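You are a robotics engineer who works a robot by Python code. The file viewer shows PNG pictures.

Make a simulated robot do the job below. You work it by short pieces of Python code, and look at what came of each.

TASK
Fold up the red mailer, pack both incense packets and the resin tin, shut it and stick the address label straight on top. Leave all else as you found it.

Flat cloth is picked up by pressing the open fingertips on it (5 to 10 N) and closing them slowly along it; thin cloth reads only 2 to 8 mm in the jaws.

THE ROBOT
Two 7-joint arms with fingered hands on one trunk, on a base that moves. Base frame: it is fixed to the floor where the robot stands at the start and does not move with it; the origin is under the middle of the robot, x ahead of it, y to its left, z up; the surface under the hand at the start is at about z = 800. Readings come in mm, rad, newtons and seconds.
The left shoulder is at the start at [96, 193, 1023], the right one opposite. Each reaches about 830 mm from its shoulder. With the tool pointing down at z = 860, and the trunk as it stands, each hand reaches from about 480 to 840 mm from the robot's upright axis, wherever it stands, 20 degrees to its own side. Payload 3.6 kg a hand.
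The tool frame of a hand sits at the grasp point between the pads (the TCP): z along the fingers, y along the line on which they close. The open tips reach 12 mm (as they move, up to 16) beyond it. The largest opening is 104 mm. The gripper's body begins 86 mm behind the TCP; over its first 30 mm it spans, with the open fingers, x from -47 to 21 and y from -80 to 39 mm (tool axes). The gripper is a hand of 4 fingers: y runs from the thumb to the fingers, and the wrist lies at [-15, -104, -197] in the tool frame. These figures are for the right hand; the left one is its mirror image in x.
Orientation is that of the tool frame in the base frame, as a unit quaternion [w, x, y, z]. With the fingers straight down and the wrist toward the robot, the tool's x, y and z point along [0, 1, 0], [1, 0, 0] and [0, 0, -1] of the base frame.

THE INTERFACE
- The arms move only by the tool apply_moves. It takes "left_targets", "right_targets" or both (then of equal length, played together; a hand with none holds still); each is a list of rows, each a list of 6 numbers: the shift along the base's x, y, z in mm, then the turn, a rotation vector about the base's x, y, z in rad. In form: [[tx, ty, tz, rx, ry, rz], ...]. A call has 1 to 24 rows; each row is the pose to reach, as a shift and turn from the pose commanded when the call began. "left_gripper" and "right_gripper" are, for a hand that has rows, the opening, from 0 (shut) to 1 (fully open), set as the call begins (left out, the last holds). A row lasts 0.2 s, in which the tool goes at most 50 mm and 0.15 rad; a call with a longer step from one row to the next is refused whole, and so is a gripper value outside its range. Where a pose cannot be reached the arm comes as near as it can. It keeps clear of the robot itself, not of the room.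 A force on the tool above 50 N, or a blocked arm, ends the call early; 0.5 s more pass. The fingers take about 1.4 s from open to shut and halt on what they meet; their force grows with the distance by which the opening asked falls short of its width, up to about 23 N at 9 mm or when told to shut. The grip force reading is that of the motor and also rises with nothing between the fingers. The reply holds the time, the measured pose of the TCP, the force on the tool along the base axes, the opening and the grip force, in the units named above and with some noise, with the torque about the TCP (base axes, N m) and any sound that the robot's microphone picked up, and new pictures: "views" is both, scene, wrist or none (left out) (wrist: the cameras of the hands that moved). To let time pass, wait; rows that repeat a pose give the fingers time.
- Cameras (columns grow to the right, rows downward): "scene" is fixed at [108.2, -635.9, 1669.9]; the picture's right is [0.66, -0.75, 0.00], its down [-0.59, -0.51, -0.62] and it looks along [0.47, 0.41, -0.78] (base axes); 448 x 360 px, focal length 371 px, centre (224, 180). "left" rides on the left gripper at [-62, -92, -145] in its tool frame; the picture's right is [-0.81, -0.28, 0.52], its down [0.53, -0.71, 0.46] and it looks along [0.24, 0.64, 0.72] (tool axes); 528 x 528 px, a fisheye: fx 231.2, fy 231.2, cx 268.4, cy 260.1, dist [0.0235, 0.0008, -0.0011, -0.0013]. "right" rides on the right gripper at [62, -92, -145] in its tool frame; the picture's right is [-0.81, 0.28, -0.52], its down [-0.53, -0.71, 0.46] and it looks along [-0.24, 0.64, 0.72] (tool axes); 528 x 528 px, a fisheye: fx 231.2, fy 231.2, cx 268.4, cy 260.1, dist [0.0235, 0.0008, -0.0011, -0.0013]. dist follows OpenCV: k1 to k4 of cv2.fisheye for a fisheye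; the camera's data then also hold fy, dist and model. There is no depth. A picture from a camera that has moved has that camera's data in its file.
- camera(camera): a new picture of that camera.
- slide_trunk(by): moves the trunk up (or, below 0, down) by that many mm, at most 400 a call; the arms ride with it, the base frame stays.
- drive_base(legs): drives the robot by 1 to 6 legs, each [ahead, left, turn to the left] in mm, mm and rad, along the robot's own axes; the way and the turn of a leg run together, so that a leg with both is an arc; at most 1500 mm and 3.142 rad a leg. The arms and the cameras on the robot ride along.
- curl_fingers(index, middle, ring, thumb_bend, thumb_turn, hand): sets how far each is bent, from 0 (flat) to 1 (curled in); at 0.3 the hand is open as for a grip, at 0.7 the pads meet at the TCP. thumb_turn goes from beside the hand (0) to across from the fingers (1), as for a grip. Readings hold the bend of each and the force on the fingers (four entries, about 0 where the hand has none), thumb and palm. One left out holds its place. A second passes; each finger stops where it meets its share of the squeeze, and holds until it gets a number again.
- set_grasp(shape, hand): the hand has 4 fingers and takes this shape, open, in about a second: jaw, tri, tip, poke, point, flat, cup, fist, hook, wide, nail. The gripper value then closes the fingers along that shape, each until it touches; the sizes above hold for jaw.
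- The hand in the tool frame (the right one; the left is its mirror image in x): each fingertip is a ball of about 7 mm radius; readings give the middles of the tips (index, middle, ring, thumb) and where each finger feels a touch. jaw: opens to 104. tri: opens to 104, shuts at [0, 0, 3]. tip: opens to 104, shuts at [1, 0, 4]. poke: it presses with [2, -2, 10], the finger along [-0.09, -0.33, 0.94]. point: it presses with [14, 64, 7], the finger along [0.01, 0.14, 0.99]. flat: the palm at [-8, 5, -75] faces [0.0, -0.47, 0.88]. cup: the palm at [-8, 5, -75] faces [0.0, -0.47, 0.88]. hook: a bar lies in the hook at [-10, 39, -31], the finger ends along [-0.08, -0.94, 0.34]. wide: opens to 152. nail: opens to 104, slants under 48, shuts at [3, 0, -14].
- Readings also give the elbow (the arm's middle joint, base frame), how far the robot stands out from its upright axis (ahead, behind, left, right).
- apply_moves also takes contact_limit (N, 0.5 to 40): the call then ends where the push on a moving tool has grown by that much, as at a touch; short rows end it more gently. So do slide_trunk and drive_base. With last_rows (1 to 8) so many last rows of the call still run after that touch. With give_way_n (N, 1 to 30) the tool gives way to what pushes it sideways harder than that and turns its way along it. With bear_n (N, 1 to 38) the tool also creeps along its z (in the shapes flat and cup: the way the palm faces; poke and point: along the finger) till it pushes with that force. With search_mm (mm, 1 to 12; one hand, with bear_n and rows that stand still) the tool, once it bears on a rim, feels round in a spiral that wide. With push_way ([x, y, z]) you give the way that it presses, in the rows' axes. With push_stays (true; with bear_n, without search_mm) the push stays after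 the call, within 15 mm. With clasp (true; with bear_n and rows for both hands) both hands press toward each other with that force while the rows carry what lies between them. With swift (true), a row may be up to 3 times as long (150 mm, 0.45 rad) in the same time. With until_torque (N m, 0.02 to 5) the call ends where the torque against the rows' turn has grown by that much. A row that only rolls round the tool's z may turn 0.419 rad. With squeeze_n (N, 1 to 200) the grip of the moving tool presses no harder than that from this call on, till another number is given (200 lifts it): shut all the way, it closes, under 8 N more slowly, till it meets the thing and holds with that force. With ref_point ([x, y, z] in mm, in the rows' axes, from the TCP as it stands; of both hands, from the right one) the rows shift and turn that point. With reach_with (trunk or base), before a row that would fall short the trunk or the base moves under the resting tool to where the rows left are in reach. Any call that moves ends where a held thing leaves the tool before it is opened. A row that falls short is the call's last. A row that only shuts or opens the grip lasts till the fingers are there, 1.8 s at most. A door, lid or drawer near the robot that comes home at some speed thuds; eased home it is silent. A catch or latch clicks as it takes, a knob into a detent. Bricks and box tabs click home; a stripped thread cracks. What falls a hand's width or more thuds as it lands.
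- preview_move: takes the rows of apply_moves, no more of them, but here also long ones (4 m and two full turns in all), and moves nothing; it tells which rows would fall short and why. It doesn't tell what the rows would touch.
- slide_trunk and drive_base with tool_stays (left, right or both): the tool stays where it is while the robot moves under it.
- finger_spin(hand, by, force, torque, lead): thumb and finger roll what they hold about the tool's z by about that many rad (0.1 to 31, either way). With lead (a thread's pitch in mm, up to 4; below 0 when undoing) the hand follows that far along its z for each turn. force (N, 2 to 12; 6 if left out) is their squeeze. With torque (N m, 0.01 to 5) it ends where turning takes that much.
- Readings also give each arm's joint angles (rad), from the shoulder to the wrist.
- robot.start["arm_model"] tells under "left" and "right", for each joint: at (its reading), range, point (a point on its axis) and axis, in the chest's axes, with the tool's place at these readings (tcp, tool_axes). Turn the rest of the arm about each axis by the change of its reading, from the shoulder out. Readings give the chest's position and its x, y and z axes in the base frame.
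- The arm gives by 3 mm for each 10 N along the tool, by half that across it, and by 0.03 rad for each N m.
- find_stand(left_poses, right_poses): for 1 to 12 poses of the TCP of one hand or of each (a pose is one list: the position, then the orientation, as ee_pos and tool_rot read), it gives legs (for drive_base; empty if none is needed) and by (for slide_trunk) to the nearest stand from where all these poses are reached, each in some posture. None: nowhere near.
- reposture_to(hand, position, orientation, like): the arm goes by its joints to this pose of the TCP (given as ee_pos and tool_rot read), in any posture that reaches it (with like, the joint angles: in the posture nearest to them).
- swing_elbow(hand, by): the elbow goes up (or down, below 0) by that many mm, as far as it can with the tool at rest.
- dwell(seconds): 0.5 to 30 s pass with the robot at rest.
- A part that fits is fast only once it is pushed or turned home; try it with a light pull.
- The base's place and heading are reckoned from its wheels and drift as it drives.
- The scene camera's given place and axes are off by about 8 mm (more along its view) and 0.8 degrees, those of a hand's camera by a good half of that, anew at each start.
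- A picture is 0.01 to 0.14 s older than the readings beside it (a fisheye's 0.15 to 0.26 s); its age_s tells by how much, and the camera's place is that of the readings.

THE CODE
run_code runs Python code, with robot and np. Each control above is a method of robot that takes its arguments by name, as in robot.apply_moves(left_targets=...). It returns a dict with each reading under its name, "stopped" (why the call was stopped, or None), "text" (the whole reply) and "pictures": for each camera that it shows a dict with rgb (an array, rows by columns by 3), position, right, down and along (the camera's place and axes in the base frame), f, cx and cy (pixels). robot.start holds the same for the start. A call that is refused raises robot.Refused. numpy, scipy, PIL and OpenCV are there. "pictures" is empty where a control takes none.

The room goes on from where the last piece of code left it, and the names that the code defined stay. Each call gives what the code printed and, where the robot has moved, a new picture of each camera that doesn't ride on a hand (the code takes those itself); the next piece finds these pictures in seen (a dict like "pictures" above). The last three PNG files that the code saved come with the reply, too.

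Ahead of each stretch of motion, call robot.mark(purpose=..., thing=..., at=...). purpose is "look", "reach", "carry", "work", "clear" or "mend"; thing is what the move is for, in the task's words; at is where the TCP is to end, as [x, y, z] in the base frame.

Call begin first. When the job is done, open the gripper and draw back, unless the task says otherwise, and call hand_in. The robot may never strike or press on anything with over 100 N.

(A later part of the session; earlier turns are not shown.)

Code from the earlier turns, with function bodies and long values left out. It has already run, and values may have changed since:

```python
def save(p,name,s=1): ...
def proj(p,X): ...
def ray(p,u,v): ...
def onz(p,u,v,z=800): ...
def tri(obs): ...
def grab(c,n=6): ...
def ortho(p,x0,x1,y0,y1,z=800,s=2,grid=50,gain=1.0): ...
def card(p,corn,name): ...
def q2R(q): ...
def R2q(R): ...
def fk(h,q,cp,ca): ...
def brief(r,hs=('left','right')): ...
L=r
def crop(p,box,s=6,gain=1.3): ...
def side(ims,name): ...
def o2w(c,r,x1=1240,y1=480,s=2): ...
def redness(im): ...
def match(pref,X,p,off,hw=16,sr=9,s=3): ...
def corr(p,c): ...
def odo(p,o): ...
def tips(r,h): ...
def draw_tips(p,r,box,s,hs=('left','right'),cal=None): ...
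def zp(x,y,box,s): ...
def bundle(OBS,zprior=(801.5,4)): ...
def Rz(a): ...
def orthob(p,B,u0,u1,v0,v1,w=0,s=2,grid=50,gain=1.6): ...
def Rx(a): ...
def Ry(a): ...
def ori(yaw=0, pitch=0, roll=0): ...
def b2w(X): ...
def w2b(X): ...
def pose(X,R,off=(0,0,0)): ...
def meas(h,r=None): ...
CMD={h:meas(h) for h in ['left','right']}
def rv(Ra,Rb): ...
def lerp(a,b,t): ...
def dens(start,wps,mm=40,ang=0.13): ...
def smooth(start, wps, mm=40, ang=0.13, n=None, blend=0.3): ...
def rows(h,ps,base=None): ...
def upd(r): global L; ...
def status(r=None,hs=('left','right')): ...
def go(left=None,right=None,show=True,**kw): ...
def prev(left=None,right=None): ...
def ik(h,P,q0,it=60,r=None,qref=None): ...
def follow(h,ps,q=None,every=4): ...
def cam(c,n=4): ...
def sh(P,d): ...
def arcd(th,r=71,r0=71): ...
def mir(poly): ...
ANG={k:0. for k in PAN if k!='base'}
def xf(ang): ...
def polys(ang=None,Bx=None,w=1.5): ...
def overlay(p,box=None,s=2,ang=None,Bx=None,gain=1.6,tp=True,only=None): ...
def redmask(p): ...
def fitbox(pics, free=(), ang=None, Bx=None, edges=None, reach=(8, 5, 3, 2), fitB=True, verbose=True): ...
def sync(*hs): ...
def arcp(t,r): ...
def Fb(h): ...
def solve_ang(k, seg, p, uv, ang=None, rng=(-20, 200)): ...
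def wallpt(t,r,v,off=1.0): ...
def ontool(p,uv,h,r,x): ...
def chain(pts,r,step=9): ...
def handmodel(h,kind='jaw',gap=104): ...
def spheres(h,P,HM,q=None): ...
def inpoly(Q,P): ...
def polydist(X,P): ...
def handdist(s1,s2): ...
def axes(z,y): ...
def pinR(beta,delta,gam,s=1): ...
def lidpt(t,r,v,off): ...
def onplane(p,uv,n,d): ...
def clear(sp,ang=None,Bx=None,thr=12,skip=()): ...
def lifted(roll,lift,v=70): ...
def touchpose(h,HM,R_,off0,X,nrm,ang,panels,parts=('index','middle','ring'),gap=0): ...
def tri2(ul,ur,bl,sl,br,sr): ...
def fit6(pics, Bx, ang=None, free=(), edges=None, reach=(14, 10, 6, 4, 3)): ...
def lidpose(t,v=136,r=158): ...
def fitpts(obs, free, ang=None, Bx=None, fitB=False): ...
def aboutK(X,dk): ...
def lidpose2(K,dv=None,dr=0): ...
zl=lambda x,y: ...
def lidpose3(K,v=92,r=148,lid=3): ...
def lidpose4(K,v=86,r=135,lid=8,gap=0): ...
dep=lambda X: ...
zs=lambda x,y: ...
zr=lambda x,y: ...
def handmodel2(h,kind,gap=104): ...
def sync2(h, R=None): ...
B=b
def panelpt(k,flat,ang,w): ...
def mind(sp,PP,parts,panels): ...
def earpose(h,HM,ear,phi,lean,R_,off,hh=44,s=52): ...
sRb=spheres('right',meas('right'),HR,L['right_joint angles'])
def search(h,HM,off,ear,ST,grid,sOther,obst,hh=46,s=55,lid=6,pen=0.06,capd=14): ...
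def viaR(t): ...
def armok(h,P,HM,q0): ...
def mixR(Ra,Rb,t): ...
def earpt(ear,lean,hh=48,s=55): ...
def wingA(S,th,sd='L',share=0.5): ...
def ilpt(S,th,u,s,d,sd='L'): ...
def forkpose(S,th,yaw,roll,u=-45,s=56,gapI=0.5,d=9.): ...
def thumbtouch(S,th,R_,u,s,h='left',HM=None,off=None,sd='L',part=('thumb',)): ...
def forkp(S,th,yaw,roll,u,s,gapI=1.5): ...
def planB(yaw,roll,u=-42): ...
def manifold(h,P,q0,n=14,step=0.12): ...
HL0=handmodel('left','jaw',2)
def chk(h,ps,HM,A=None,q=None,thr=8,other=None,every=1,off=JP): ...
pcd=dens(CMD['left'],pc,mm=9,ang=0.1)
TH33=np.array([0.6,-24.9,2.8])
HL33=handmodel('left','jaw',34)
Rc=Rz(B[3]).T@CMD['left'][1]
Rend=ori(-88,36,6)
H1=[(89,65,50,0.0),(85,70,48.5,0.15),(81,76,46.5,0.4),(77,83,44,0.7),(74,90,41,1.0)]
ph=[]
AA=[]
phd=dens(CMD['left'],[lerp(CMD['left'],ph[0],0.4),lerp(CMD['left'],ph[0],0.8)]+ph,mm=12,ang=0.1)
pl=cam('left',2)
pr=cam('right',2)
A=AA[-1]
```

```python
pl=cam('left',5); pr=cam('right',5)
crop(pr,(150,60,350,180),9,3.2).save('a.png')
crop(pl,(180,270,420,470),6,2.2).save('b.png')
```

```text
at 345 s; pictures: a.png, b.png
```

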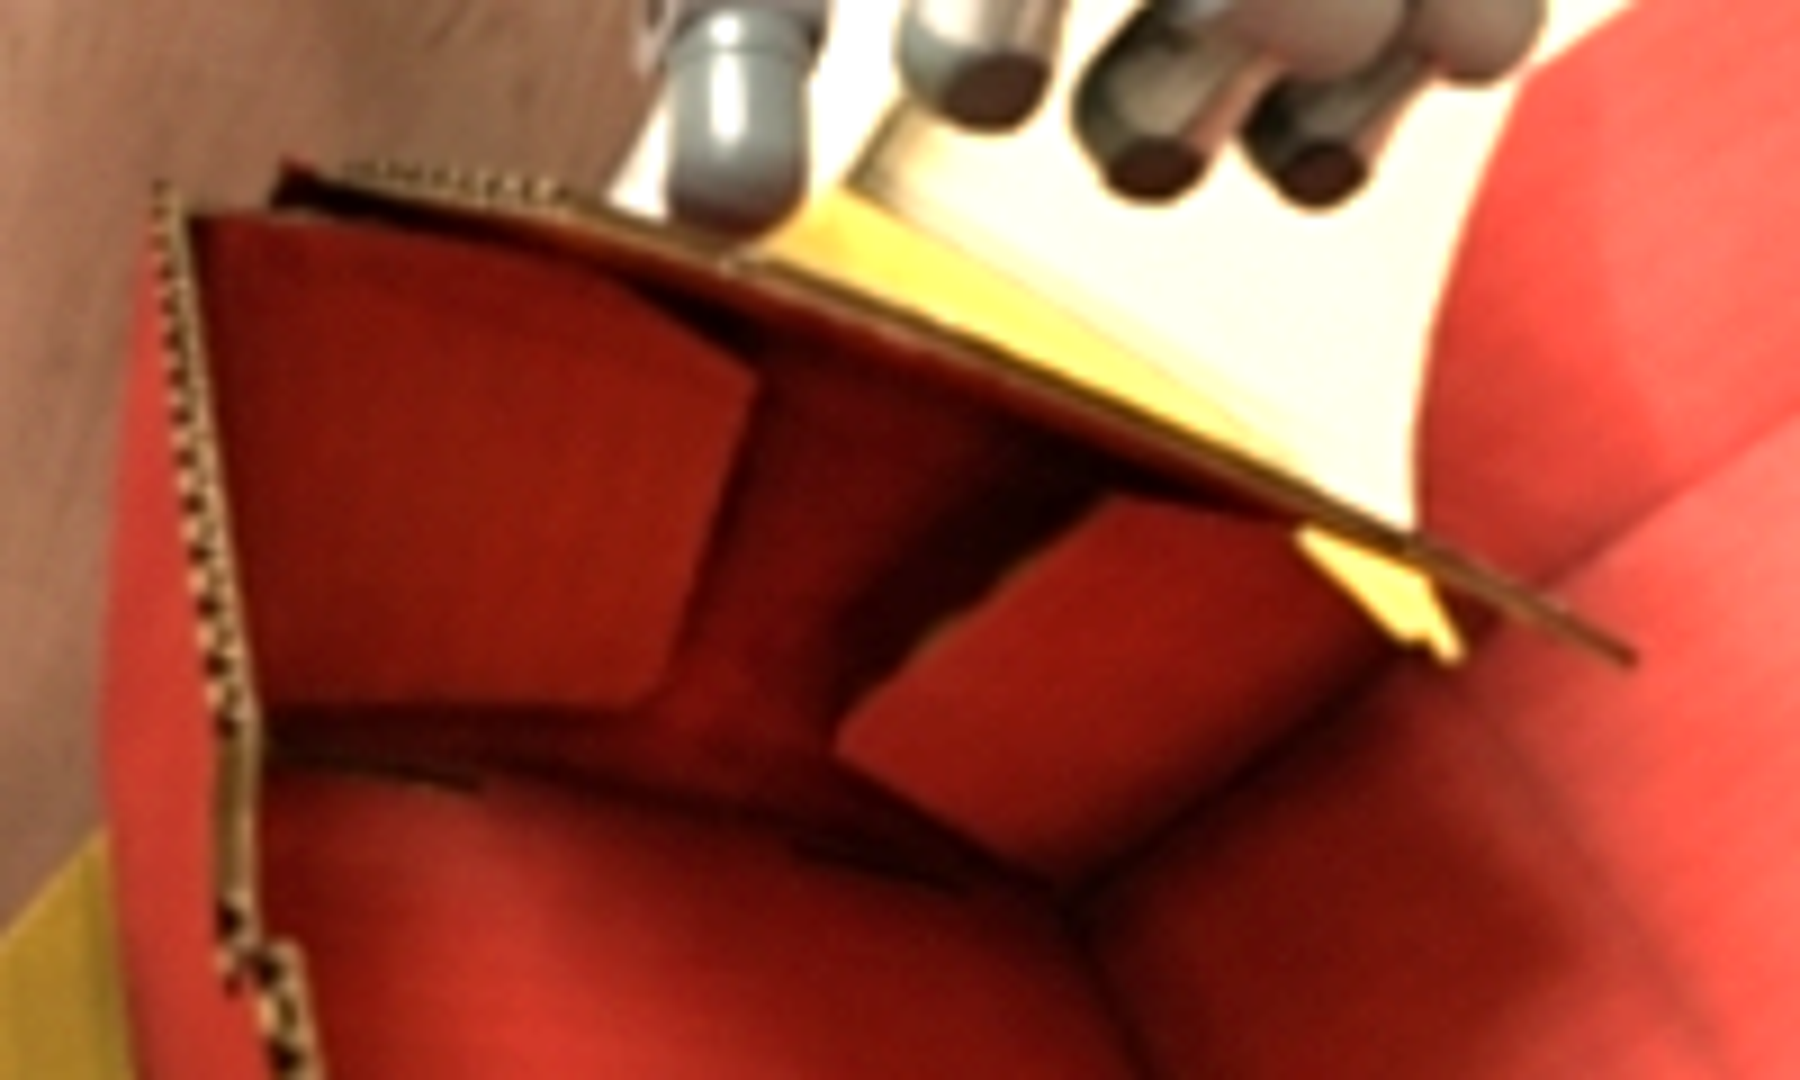

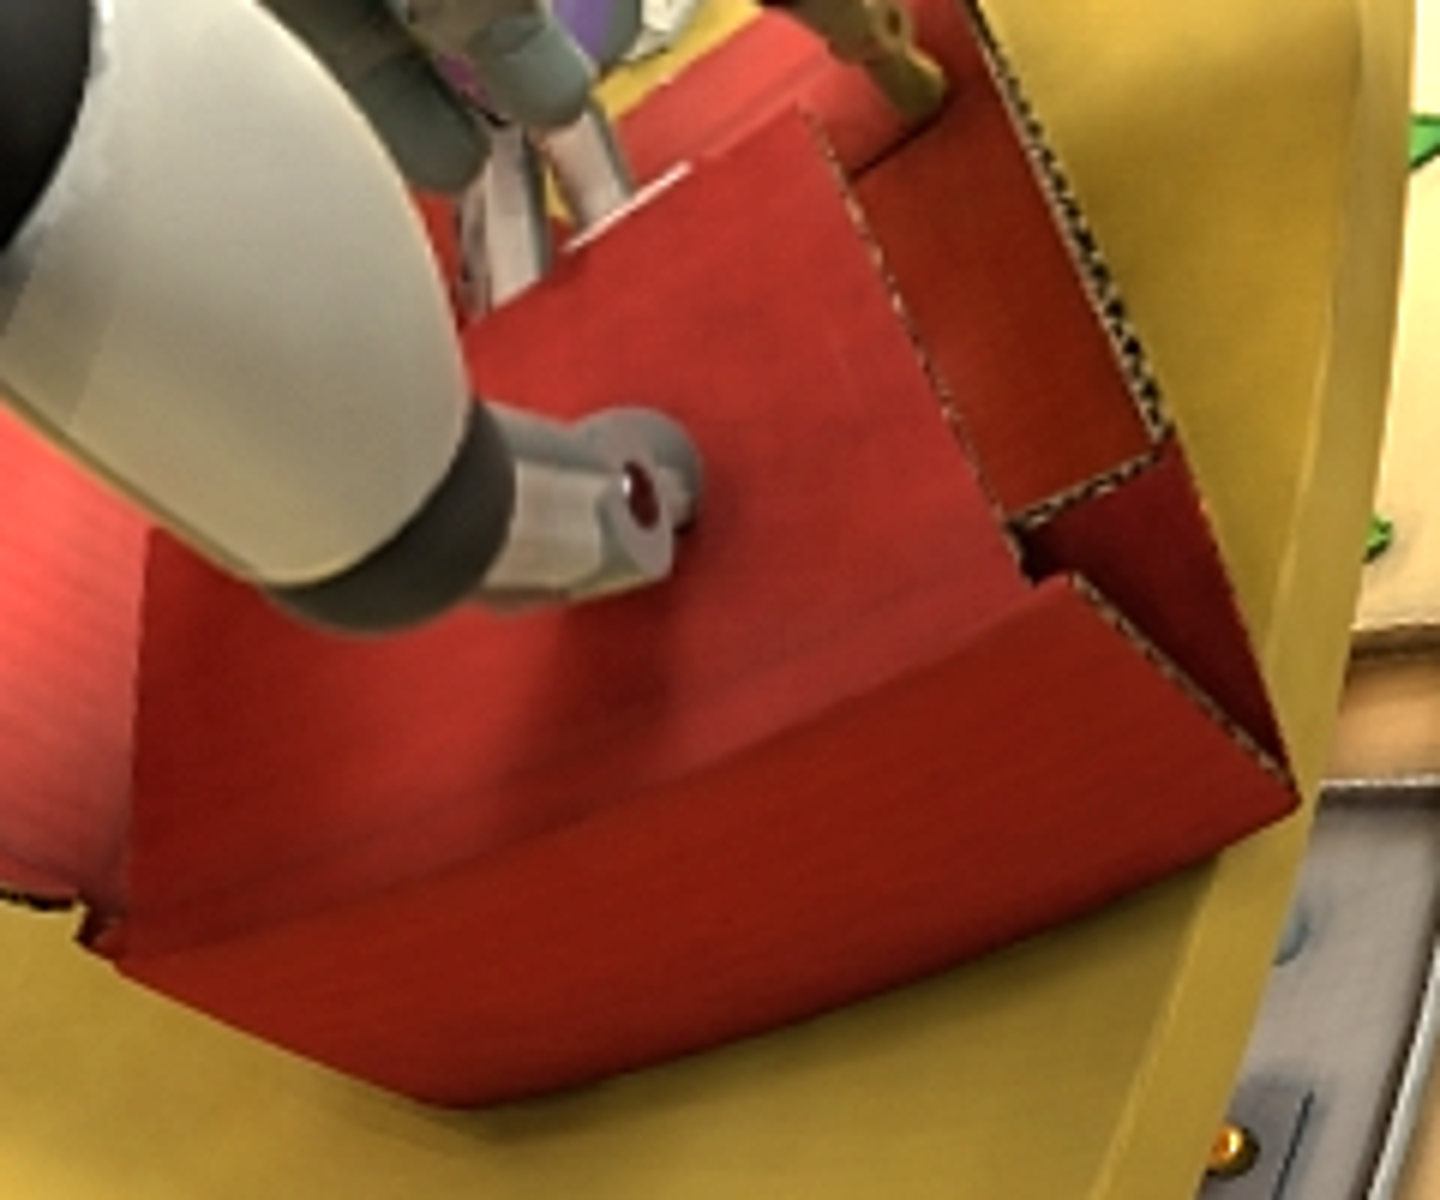

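```python
zr=lambda x,y: zp(x,y,(150,60),9); zl=lambda x,y: zp(x,y,(180,270),6)
obs=[(pr,'eFL',(-127.5,183),zr(758,375)),(pr,'eFL',(-79,180),zr(655,700)),(pr,'eFL',(-143.5,113),zr(190,215)),(pr,'eFL',(-140.5,160),zr(615,283)),
(pr,'eKL',(127.5,183),zr(1115,493)),(pr,'eKL',(79,180),zr(835,748)),(pr,'eKL',(143.5,113),zr(1405,645)),(pr,'IL',(68.2,263.5),zr(1638,660)),(pr,'SL',(-75.5,188),zr(272,203)),
(pl,'IL',(-68.2,263.5),zl(803,105)),(pl,'SL',(-75.5,188),zl(1072,577)),(pl,'SL',(75.5,188),zl(115,962)),(pl,'F',(-145.5,113),zl(1165,437)),(pl,'base',(-75.5,116.5),zl(1298,797)),(pl,'base',(75.5,116.5),zl(450,1108)),(pl,'PL',(-71.5,188),zl(1033,587))]
a,b=fitpts(obs,('F','eFL','K','eKL','SL','PL','IL'),dict(wingA(82,85),eKL=110),fitB=True)
for k,pt in [('eFL',(-140.5,160)),('eKL',(140.5,160)),('eFL',(-143.5,113)),('eKL',(143.5,113)),('PL',(0,188)),('PL',(0,194.5)),('IL',(0,263.5))]: print(k,pt,panelpt(k,pt,a,1.2).round(1))
T_=w2b(tips(L,'left'))[3]; Ri,ti=xf(a)['IL']; print(Ri.T@(T_-ti)-[0,194.5,1.2])
```

```text
{'F': 78.6, 'eFL': 90.2, 'K': 71.1, 'eKL': 99.8, 'SL': 83.4, 'PL': 42.7, 'IL': 35.0} [742.848 156.241 800.      0.168] [ 0.4  1.5 -2.4  0.8 -1.7 -0.7 -1.5 -1.8 -0.6  0.5  0.  -0.1  1.2  0.6 -0.2  0.4  2.1 -3.8 -0.9  0.3 -1.2 -1.   0.3  0.6 -1.4 -0.5  1.1 -0.   0.7  0.3 -0.5  0.6]
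eFL (-140.5, 160) [-41.5 112.8  75.2]
eKL (140.5, 160) [ 52.1 105.   78.7]
eFL (-143.5, 113) [-88.1 113.   68.8]
eKL (143.5, 113) [ 96.9 113.   66.5]
PL (0, 188) [  0.  124.7  72.2]
PL (0, 194.5) [  0.  120.9  77.5]
IL (0, 263.5) [ 0.  55.6 99.8]
[-35.8578  27.3103  -8.8323]
at 345 s; pictures: none, as the robot has not moved
```

```python
B[:]=[742.3,156.6,800,0.168]; ANG.update({k:float(a[k]) for k in ('F','eFL','K','eKL','SL','PL','IL')})
upd(robot.curl_fingers(index=0.69,middle=0.69,ring=0.69,hand='left')); status(hs=('left',)); print(L['left_fingertips'],L['left_bend'])
Ri,ti=xf(ANG)['IL']; print(((w2b(tips(L,'left'))-ti)@Ri-[0,194.5,1.2]).round(1))
```

```text
t=348.2 stopped=None
 left: box=[-37.4  77.5 114.3] err=[ 1.  -0.1  3.3] rerr=0.006 F=[-0.7  0.4  8.3] T=[0.14, 0.04, 0.03] gap=26.9 ff=[0.0, 0.0, 0.0, 0.1, 7.3, 0.0]
   tips=[[-44.0, 65.9, 116.9], [-26.6, 67.6, 118.1], [-9.8, 70.0, 122.4], [-35.9, 99.6, 95.1]] q=[0.74, 1.22, -0.45, 2.12, 2.24, -0.66, -1.28] elb=[-241.  485.  227.]
 | left_mean force: [-0.57, -0.1, 7.92]
 | left_touch: [-, -, -, [-4.0, -34.0, 12.1]]
 | right_mean force: [0.46, -1.55, 17.88]
 | right_still pressing with: 18
 | right_touch: [-, [-7.5, 62.0, 11.4], -, [3.9, -64.1, 8.4]]
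[[-6.8, 11.1, 4.0], [10.7, 10.0, 3.9], [27.9, 10.1, 0.8], [0.4, -29.1, 2.8]] [0.67, 0.68, 0.68, 0.55, 1.0]
[[-44.   64.7 -19.5]
 [-26.6  63.6 -21.2]
 [ -9.8  62.7 -26. ]
 [-35.9  25.9  -9.8]]
at 349 s; pictures: scene
```

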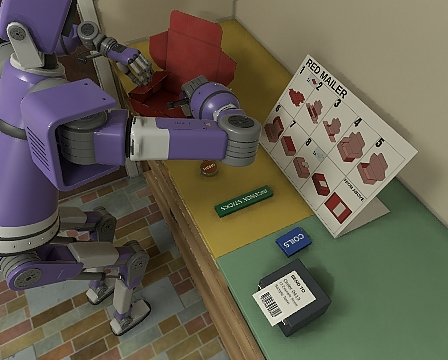

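```python
upd(robot.curl_fingers(index=0.76,middle=0.76,ring=0.76,hand='left')); print(L['left_fingertips'],L['left_bend'])
FT=np.array(L['left_fingertips']); Xt=w2b(CMD['left'][0]+CMD['left'][1]@FT[3])
Rn=ori(-89,12,0); Pn=pose(Xt+[0,1.5,2.5],Rn,FT[3])
print(((w2b(FT@Pn[1].T+Pn[0])-ti)@Ri-[0,194.5,1.2]).round(1))
```

```text
[[-5.8, -1.1, 0.3], [9.5, -4.2, -6.0], [26.5, -4.9, -10.5], [0.4, -29.1, 2.8]] [0.73, 0.75, 0.76, 0.56, 1.0]
[[-42.4  52.3  -8.6]
 [-27.2  49.7 -15.3]
 [-10.2  49.3 -19.9]
 [-36.7  24.1  -9.5]]
at 352 s; pictures: scene
```

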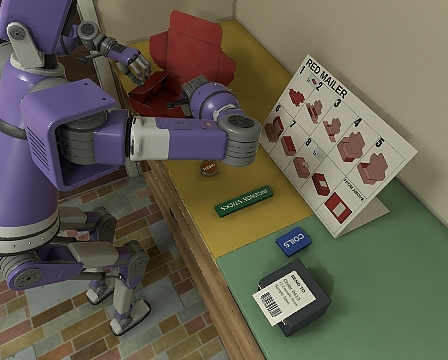

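```python
IX=FT[0].copy(); Xi=w2b(Pn[0]+Pn[1]@IX); Pn2=pose(Xi+[0,0,-1.0],ori(-89,4,-3),IX)
tp=dens(CMD['left'],[Pn,Pn2],mm=8,ang=0.09)
r=go(left=tp+[tp[-1]],show=False); print(r['stopped'],Fb('left'),r['left_finger forces'],r['left_fingertips'],r.get('left_touch'))
if r['left_finger forces'][0]>1.0:
    upd(robot.curl_fingers(middle=0.72,ring=0.72,thumb_bend=0.21,hand='left'))
status(hs=('left',)); print(L['left_fingertips'],L['left_bend'])
pl=cam('left',3); pr=cam('right',3)
side([overlay(pl,(180,250,430,470),4,gain=2),overlay(pr,(130,20,380,240),4,gain=2.4)],'a.png')
```

```text
None [ 0.9358 -0.463   1.3   ] [0.1, 1.4, 0.0, 0.1, 0.1, 0.1] [[-4.8, -5.8, -5.4], [9.6, -5.6, -8.1], [26.2, -6.0, -10.6], [0.3, -37.8, 4.4]] [None, [10.0, 4.7, -2.5], None, None]
t=356.3 stopped=None
 left: box=[-37.5  73.1 102.5] err=[-0.9 -0.1  0.9] rerr=0.007 F=[ 0.9 -0.5  1.3] T=[-0.03, -0.02, 0.03] gap=18.8 ff=[0.1, 1.4, 0.0, 0.1, 0.1, 0.1]
   tips=[[-42.2, 79.2, 107.7], [-27.7, 79.5, 109.7], [-11.0, 80.5, 111.2], [-38.5, 110.5, 95.4]] q=[1.34, 1.03, -0.81, 2.11, 1.62, -1.18, -0.42] elb=[-157.  435.  230.]
 | left_touch: [-, [10.0, 4.7, -2.5], -, -]
 | right_still pressing with: 18
 | right_touch: [-, [-8.2, 62.0, 11.8], -, [5.3, -62.9, 7.6]]
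[[-4.8, -5.8, -5.4], [9.6, -5.6, -8.1], [26.2, -6.0, -10.6], [0.3, -37.8, 4.4]] [0.76, 0.76, 0.76, 0.55, 1.0]
at 360 s; pictures: scene, a.png
```

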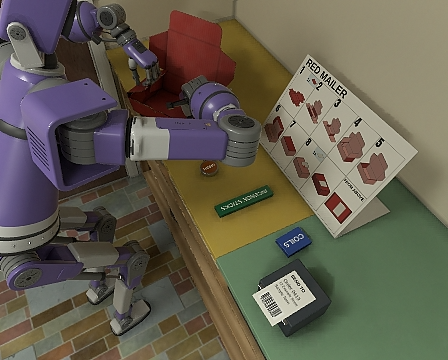

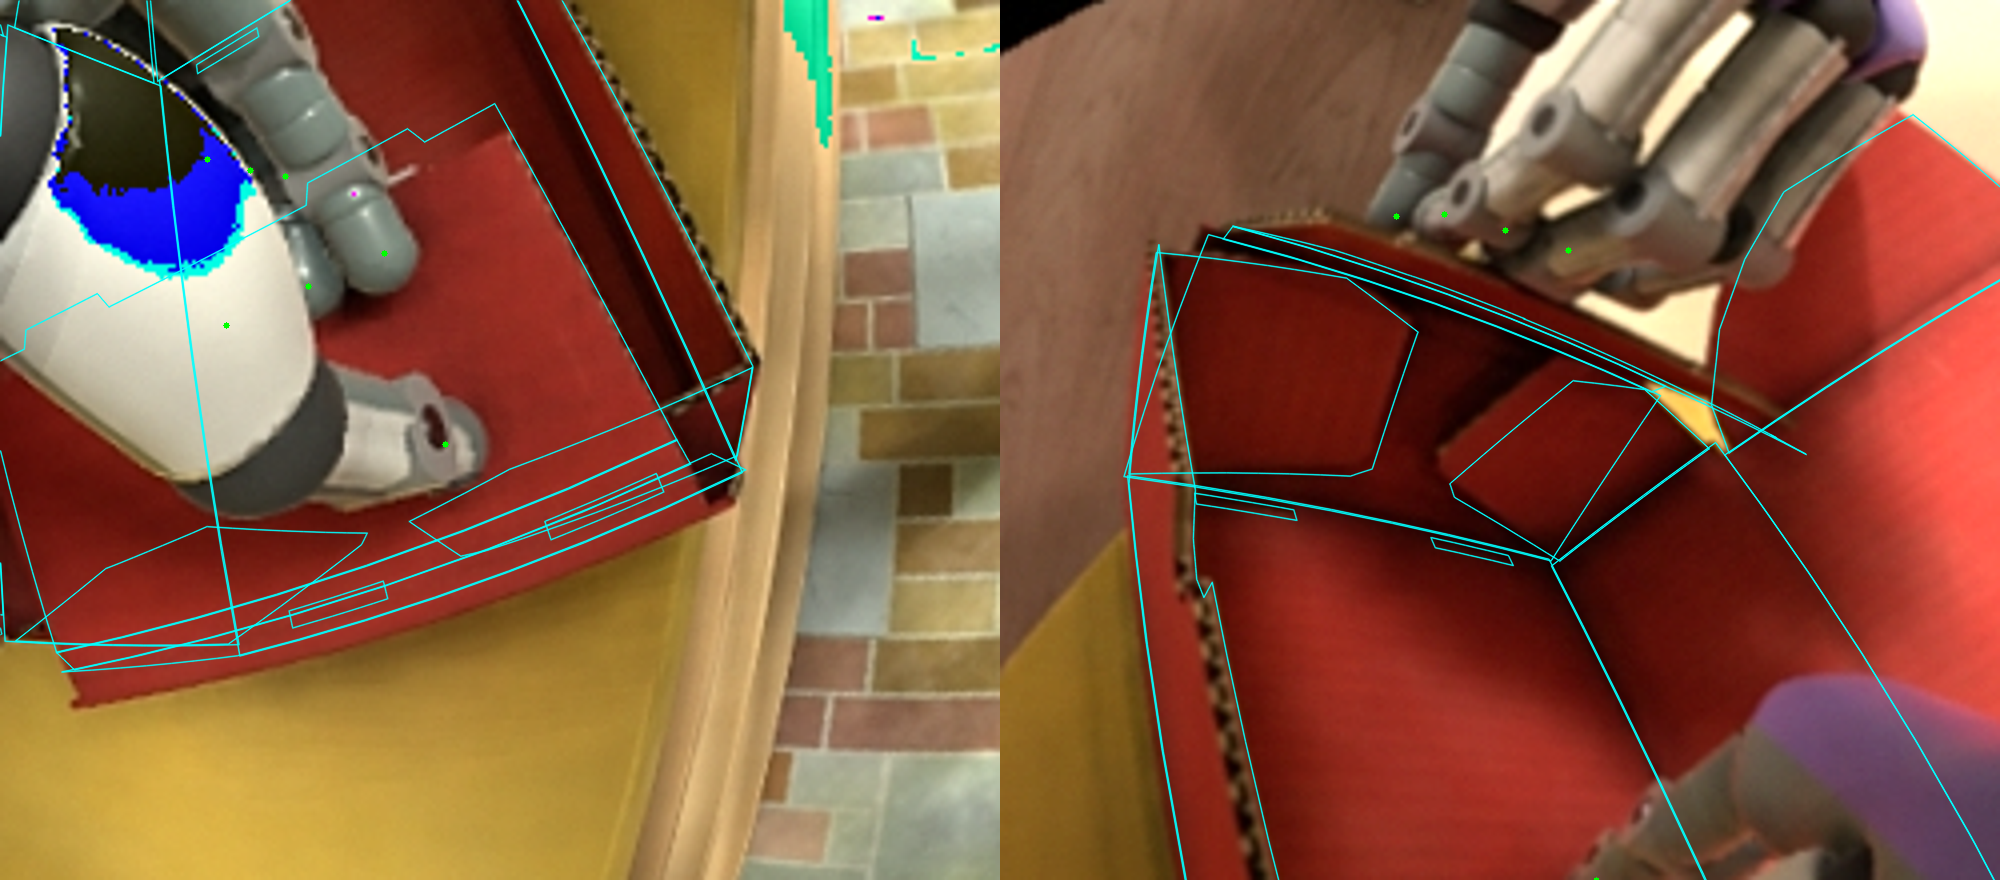

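```python
upd(robot.curl_fingers(index=0.725,middle=0.725,ring=0.725,thumb_bend=0.2,hand='left')); print(L['left_fingertips'],L['left_bend'])
pl=cam('left',3); pr=cam('right',3)
upd(robot.dwell(seconds=0.5)); status(hs=('left',)); print(L['left_fingertips'],L['left_bend'])
A=wingA(78,82)
side([overlay(pl,(180,250,430,470),3.9,ang=A,gain=1.9),overlay(pr,(130,20,380,240),3.9,ang=A,gain=2.4)],'a.png')
```

```text
[[-4.9, 0.5, -0.4], [8.9, 0.1, 0.0], [25.3, 2.6, -3.3], [1.9, -67.2, -1.5]] [0.73, 0.73, 0.72, 0.26, 0.98]
t=367.7 stopped=None
 left: box=[-37.7  73.1 102.5] err=[-1.1 -0.1  0.9] rerr=0.007 F=[-0.6  0.5  0.5] T=[0.02, -0.04, -0.03] gap=51.4 ff=[0.8, 0.3, 0.1, 0.0, 0.0, 0.0]
   tips=[[-43.0, 74.8, 102.2], [-27.4, 72.5, 103.8], [-12.2, 71.4, 104.6], [-37.0, 140.0, 99.2]] q=[1.34, 1.03, -0.81, 2.11, 1.62, -1.18, -0.42] elb=[-157.  435.  230.]
 | left_mean force: [0.31, 0.52, 1.6]
 | left_touch: [[-8.4, -2.2, 7.5], -, -, -]
 | right_mean force: [-0.1, -1.29, 18.69]
 | right_still pressing with: 18
 | right_touch: [-, [-7.9, 62.4, 12.6], -, [3.5, -63.6, 8.0]]
[[-5.2, -1.8, 0.5], [10.2, 1.0, -1.8], [25.3, 2.6, -3.3], [2.5, -66.9, -1.6]] [0.73, 0.73, 0.72, 0.2, 0.99]
at 368 s; pictures: scene, a.png
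```

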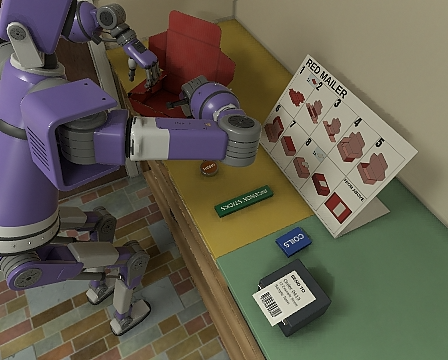

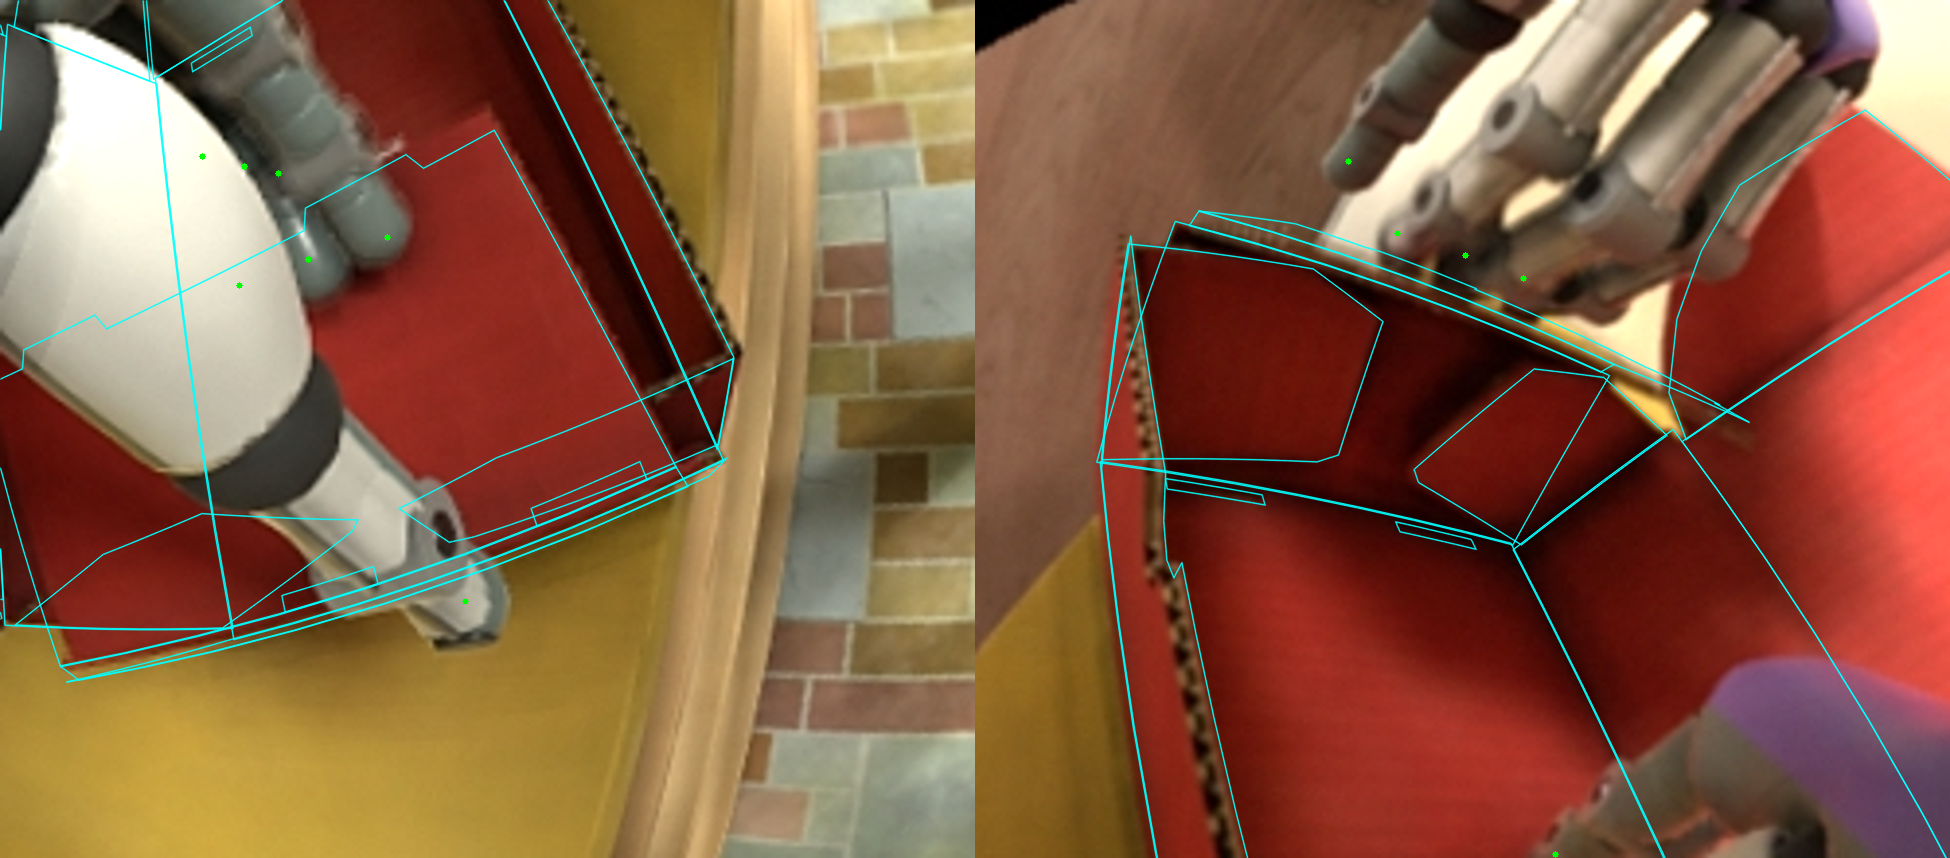

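```python
IX=np.array([-5,-0.5,0.3]); TB=np.array([2.3,-67,-1.6])
HLc=dict(HL0,thumb=np.array(chain([(0,-44,-51),(0,-58,-20),(2.3,-67,-1.6)],8.3)))
def rollpose(S_,th,s_,pitch,u=-41):
    X,A=ilpt(S_,th,u,s_,8.0); P=pose(X,ori(-89,pitch,0),IX); T_=w2b(P[0]+P[1]@TB); Rs,ts=xf(A)['SL']; f=Rs.T@(T_-ts)
    return P,A,X,T_,(round(f[1]-116.5),round(1.2-f[2]-8.3,1))
ST=[(80,88,48,14),(80,93,47,27),(84,100,47,20),(87,108,47,10),(89,118,47,-2),(90,130,46,-13),(90,145,45,-25)]
PP_=[]
for s4 in ST:
    P,A,X,T_,f=rollpose(*s4); PP_.append((P,A)); print(s4,X.round(0),T_.round(0),f)
q=chk('left',[p for p,_ in PP_],HLc,[a_ for _,a_ in PP_],thr=5,off=IX,other=sRb)
```

```text
(80, 88, 48, 14) [-41.  80.  95.] [-35. 145.  81.] (83, np.float64(6.1))
(80, 93, 47, 27) [-41.  79.  91.] [-35. 140.  62.] (64, np.float64(3.9))
(84, 100, 47, 20) [-41.  72.  82.] [-35. 135.  61.] (61, np.float64(4.1))
(87, 108, 47, 10) [-41.  68.  72.] [-35. 134.  63.] (62, np.float64(5.6))
(89, 118, 47, -2) [-41.  67.  62.] [-35. 133.  66.] (65, np.float64(7.3))
(90, 130, 46, -13) [-41.  70.  52.] [-35. 135.  69.] (68, np.float64(9.9))
(90, 145, 45, -25) [-41.  78.  42.] [-35. 138.  72.] (71, np.float64(12.7))
  0 [-41.  80.  95.] e 0 [ 1.2  1.1 -0.7  2.1  1.7 -0.9 -0.6] h56 w111 index-IL:-5 middle-IL:-5 ring-IL:-1 92
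  1 [-41.  79.  91.] e 0 [ 0.9  1.2 -0.6  2.1  2.1 -0.8 -1. ] h72 w113 index-IL:-2 middle-IL:-2 ring-IL:2 thumb-SL:1 thumb-PL:1 98
  2 [-41.  72.  82.] e 0 [ 1.1  1.2 -0.7  2.1  1.8 -0.8 -0.8] h62 w112 index-IL:-1 middle-IL:-1 ring-IL:3 thumb-SL:1 thumb-PL:1 85
  3 [-41.  68.  72.] e 0 [ 1.2  1.1 -0.8  2.1  1.6 -1.  -0.6] h53 w115 index-IL:-1 middle-IL:-1 ring-IL:3 thumb-SL:1 thumb-PL:1 thumb-IL:5 71
  4 [-41.  67.  62.] e 0 [ 1.4  1.  -0.9  2.1  1.4 -1.2 -0.4] h58 w123 index-IL:-1 middle-IL:-1 ring-IL:3 thumb-SL:1 thumb-PL:2 thumb-IL:5 61
  5 [-41.  70.  52.] e 0 [ 1.5  0.9 -1.   2.1  1.3 -1.4 -0.3] h70 w135 index-IL:-1 middle-IL:-1 ring-IL:3 thumb-eFL:4 thumb-SL:3 thumb-PL:3 56
  6 [-41.  78.  42.] e 0 [ 1.5  0.8 -1.1  2.   1.3 -1.6 -0.2] h86 w151 index-IL:0 middle-IL:-1 ring-IL:3 thumb-eFL:5 thumb-SL:4 thumb-PL:4 48
at 368 s; pictures: none, as the robot has not moved
```

```python
robot.mark(purpose='work',thing='left inner wall of the red mailer',at=PP_[-1][0][0].tolist())
r=go(left=dens(CMD['left'],[p for p,_ in PP_[:2]],mm=10,ang=0.1),show=False); print(r['stopped'],Fb('left'),r['left_finger forces'])
r=go(left=dens(CMD['left'],[p for p,_ in PP_[2:5]],mm=5,ang=0.08),contact_limit=12)
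print(L['left_fingertips'])
pl=cam('left',2); pr=cam('right',2); A=PP_[4][1]
side([overlay(pl,(180,230,430,450),3.9,ang=A,gain=1.9),overlay(pr,(130,20,380,240),3.9,ang=A,gain=2.4)],'a.png')
```

```text
None [ 1.0828 -0.7922  5.4   ] [5.2, 0.1, 0.1, 0.0, 0.0, 0.0]
t=372.3 stopped=stopped in row 6 (left hand): the force on the tool changed by as much as was asked; the commanded pose now lies on the row's line, as far along as the tool got
 left: box=[-36.4  68.3  84.6] err=[0. 0. 0.] rerr=0.000 F=[-1.3  0.9  3.3] T=[-0.02, 0.03, 0.02] gap=52.3 ff=[2.6, 0.2, 0.0, 0.0, 0.0, 0.0]
   tips=[[-40.3, 69.9, 85.5], [-26.3, 67.8, 84.4], [-11.0, 67.3, 88.3], [-35.2, 133.0, 67.3]] q=[1.16, 1.13, -0.77, 2.12, 1.75, -0.88, -0.67] elb=[-191.  457.  223.]
 right: box=[-14.6 -73.1  13.8] err=[0.3 1.5 0.6] rerr=0.010 F=[ 0.6 -1.2 17.6] T=[0.12, -0.12, -0.03] gap=92.9 ff=[0.0, 10.3, 0.0, 0.1, 7.5, 0.0]
   tips=[[19.4, -25.7, 13.4], [32.9, -37.3, 11.8], [46.4, -46.9, 16.8], [-55.1, -115.1, 11.2]] q=[1.89, 0.71, -1.74, 1.94, -2.05, 0.7, -2.82] elb=[-244. -391.  277.]
 | left_touch: [[-7.9, -1.0, 6.9], -, -, -]
 | right_still pressing with: 18
 | right_touch: [-, [-8.4, 61.4, 11.8], -, [4.7, -63.7, 8.1]]
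 | stopped in row 6 (left hand): the force on the tool changed by as much as was asked; the commanded pose now lies on the row's line, as far along as the tool got
[[-3.9, -1.3, -1.3], [10.1, 0.7, 0.3], [25.3, 2.6, -3.3], [2.5, -66.9, -1.6]]
at 375 s; pictures: scene, a.png
```

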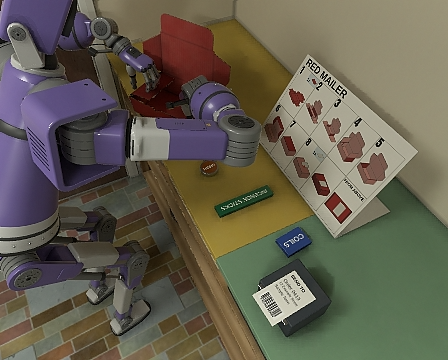

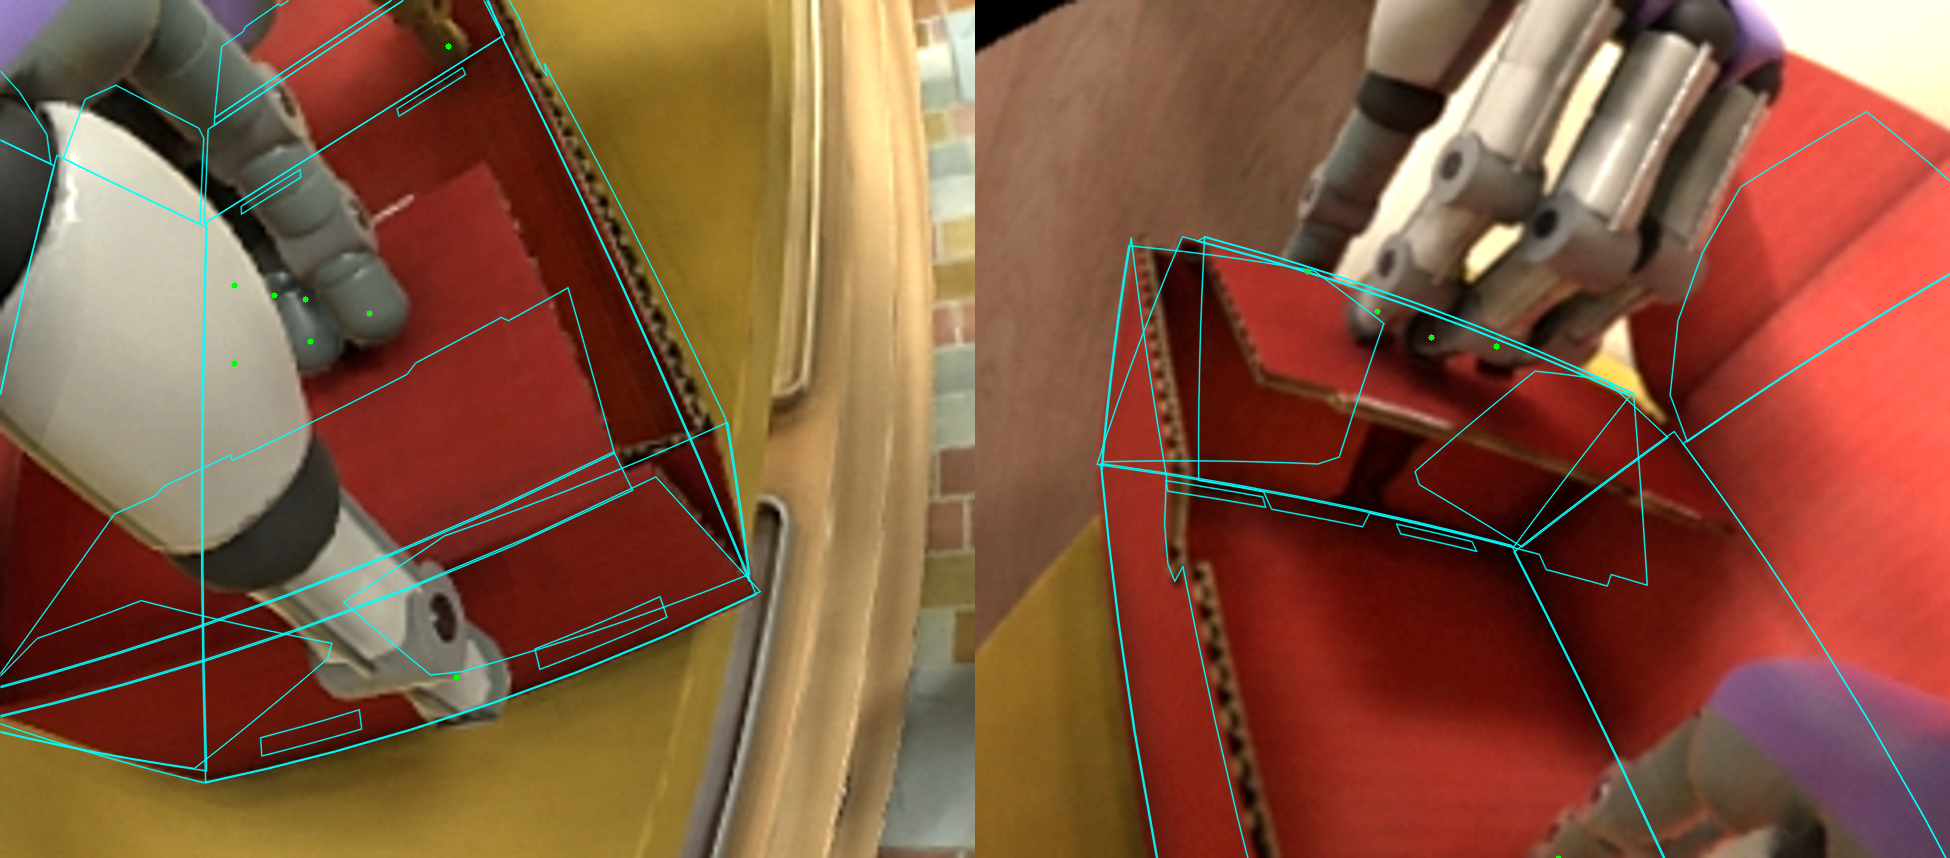

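```python
ANG.update(F=83,K=83,eFL=90,eKL=92)
sync('left')
ST=[(89,106,45,8),(89,118,45,-3),(90,130,44,-13),(90,145,43,-22)]
PP_=[rollpose(*s4)[:2] for s4 in ST]
r=go(left=dens(CMD['left'],[p for p,_ in PP_],mm=6,ang=0.08),contact_limit=16)
print(L['left_fingertips'])
pl=cam('left',2); pr=cam('right',2); A=PP_[-1][1]
side([overlay(pl,(180,230,430,450),3.9,ang=A,gain=1.9),overlay(pr,(130,20,380,240),3.9,ang=A,gain=2.4)],'a.png')
```

```text
t=379.6 stopped=None
 left: box=[-36.2  77.4  46.2] err=[-0.2 -1.2  2.1] rerr=0.009 F=[-0.5 -4.6  1. ] T=[-0.02, -0.02, -0.04] gap=53.1 ff=[0.1, 4.7, 0.0, 0.1, 0.1, 0.1]
   tips=[[-41.0, 76.8, 47.3], [-27.2, 76.3, 44.6], [-10.8, 74.2, 48.3], [-34.7, 138.7, 73.2]] q=[1.51, 0.79, -1.08, 2.05, 1.28, -1.54, -0.2] elb=[-110.  372.  210.]
 right: box=[-14.6 -73.   13.7] err=[0.4 1.6 0.5] rerr=0.013 F=[ 0.4 -0.5 18.1] T=[-0.03, -0.02, -0.08] gap=92.9 ff=[0.0, 8.6, 0.0, 0.0, 9.3, 0.1]
   tips=[[19.4, -25.6, 13.0], [32.9, -37.2, 11.4], [46.4, -46.8, 16.3], [-54.9, -115.2, 10.6]] q=[1.89, 0.71, -1.74, 1.94, -2.05, 0.7, -2.82] elb=[-243. -392.  279.]
 | left_touch: [-, [13.2, -0.4, 9.1], -, -]
 | right_still pressing with: 18
 | right_touch: [-, [-7.9, 62.1, 10.7], -, [4.5, -64.3, 7.8]]
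[[-4.8, 0.1, -1.3], [8.9, 1.8, 1.0], [25.3, 2.6, -3.3], [2.5, -66.9, -1.6]]
at 382 s; pictures: scene, a.png
```

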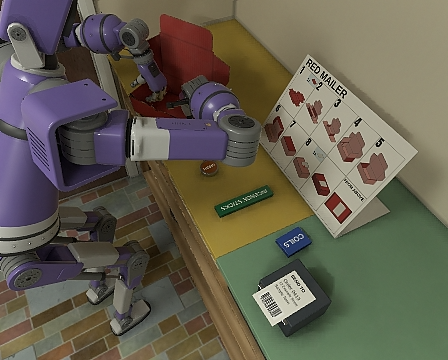

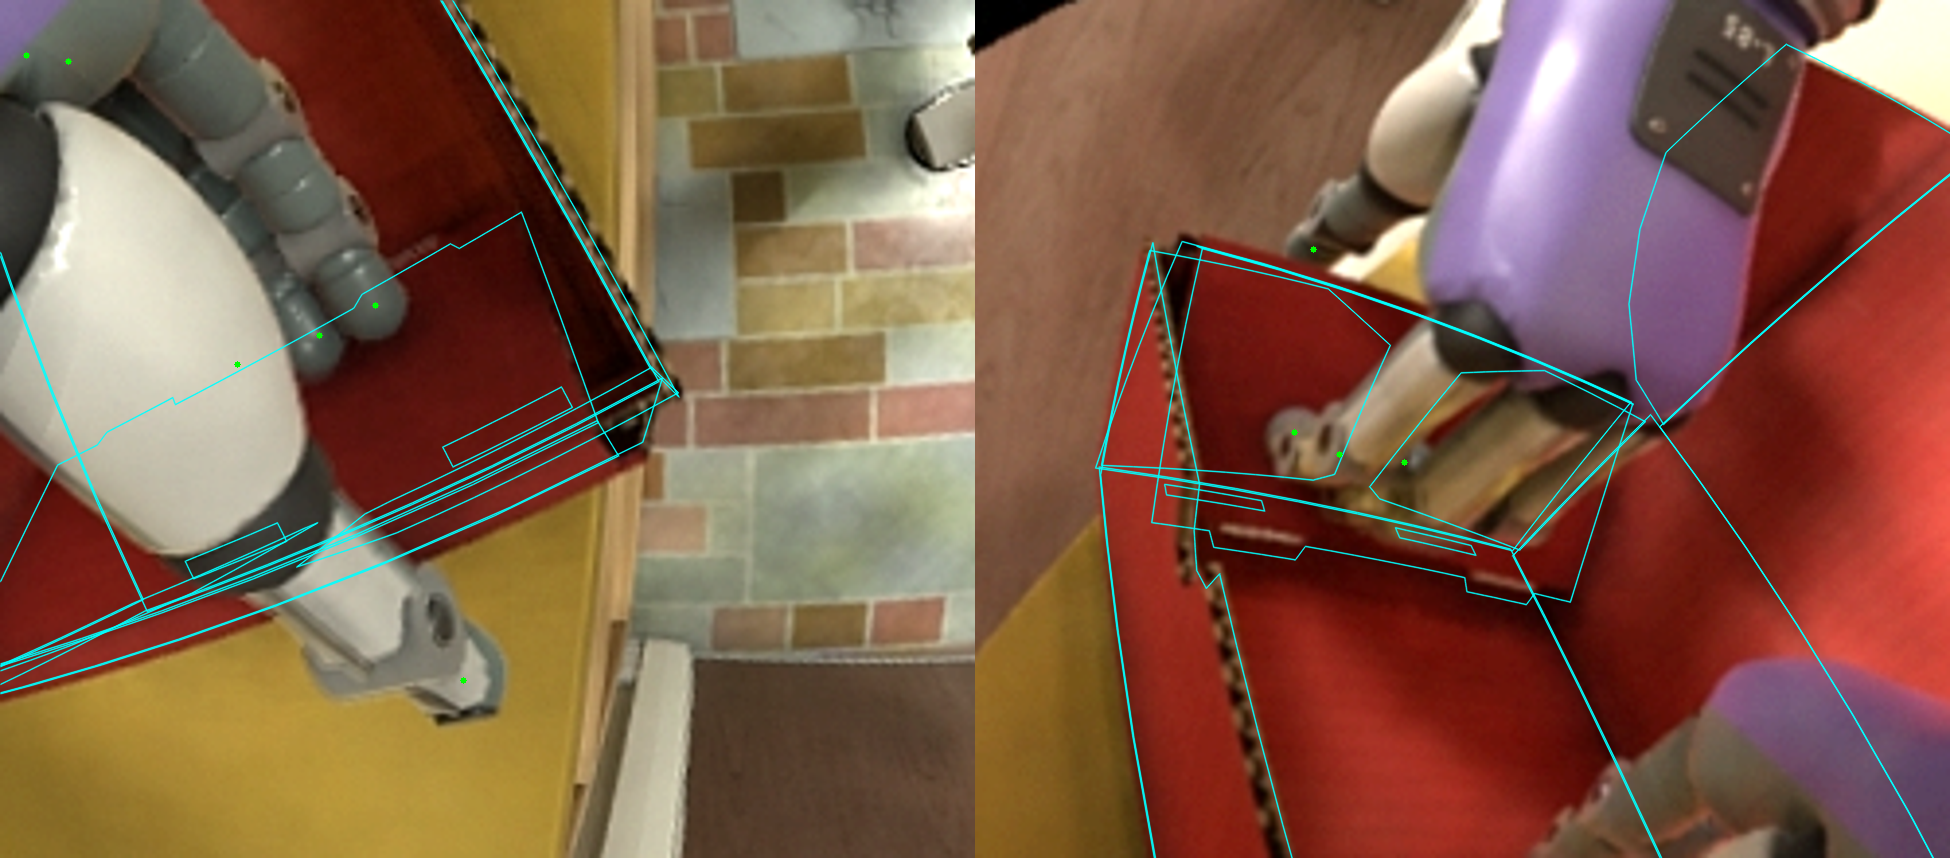

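```python
wp=[pose([-39,87,37],ori(-89,-17,0),IX),pose([-38,96,34],ori(-89,-10,0),IX),pose([-38,104,33],ori(-89,-4,0),IX)]
r=go(left=dens(CMD['left'],wp,mm=4,ang=0.06),contact_limit=12)
print(L['left_fingertips'])
pl=cam('left',2); pr=cam('right',2); A=wingA(90,178)
side([overlay(pl,(180,230,430,450),3.9,ang=A,gain=1.9),overlay(pr,(130,20,380,240),3.9,ang=A,gain=2.8)],'a.png')
```

```text
t=386.9 stopped=stopped in row 9 (left hand): the force on the tool changed by as much as was asked; the commanded pose now lies on the row's line, as far along as the tool got
 left: box=[-31.4  97.1  37.5] err=[0. 0. 0.] rerr=0.000 F=[ 0.7 -5.   2.4] T=[-0.01, 0.04, -0.04] gap=55.0 ff=[1.6, 3.1, 0.4, 0.0, 0.0, 0.0]
   tips=[[-35.5, 93.6, 36.7], [-20.9, 93.2, 36.5], [-4.4, 94.5, 40.4], [-30.4, 162.7, 43.0]] q=[1.3, 1.04, -0.92, 2.1, 1.44, -1.15, -0.47] elb=[-165.  438.  223.]
 right: box=[-15.4 -73.1  13.1] err=[-0.5  1.4 -0.1] rerr=0.013 F=[-1.2  0.2 17.9] T=[-0.03, -0.01, 0.0] gap=92.5 ff=[0.0, 8.7, 0.0, 0.0, 9.5, 0.1]
   tips=[[18.5, -25.8, 12.4], [33.6, -35.8, 10.3], [45.6, -47.0, 15.7], [-55.1, -114.2, 10.5]] q=[1.89, 0.71, -1.74, 1.94, -2.05, 0.7, -2.82] elb=[-244. -389.  276.]
 | left_touch: [[-4.4, -1.7, 3.7], [10.6, -1.1, 5.7], [27.3, -3.3, -0.7], -]
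 | right_still pressing with: 18
 | right_touch: [-, [-8.0, 63.2, 11.4], -, [5.0, -63.7, 8.7]]
 | stopped in row 9 (left hand): the force on the tool changed by as much as was asked; the commanded pose now lies on the row's line, as far along as the tool got
[[-4.1, 3.5, 0.5], [10.5, 4.1, 0.8], [27.0, 2.7, -2.8], [1.7, -65.8, -1.1]]
at 390 s; pictures: scene, a.png
```

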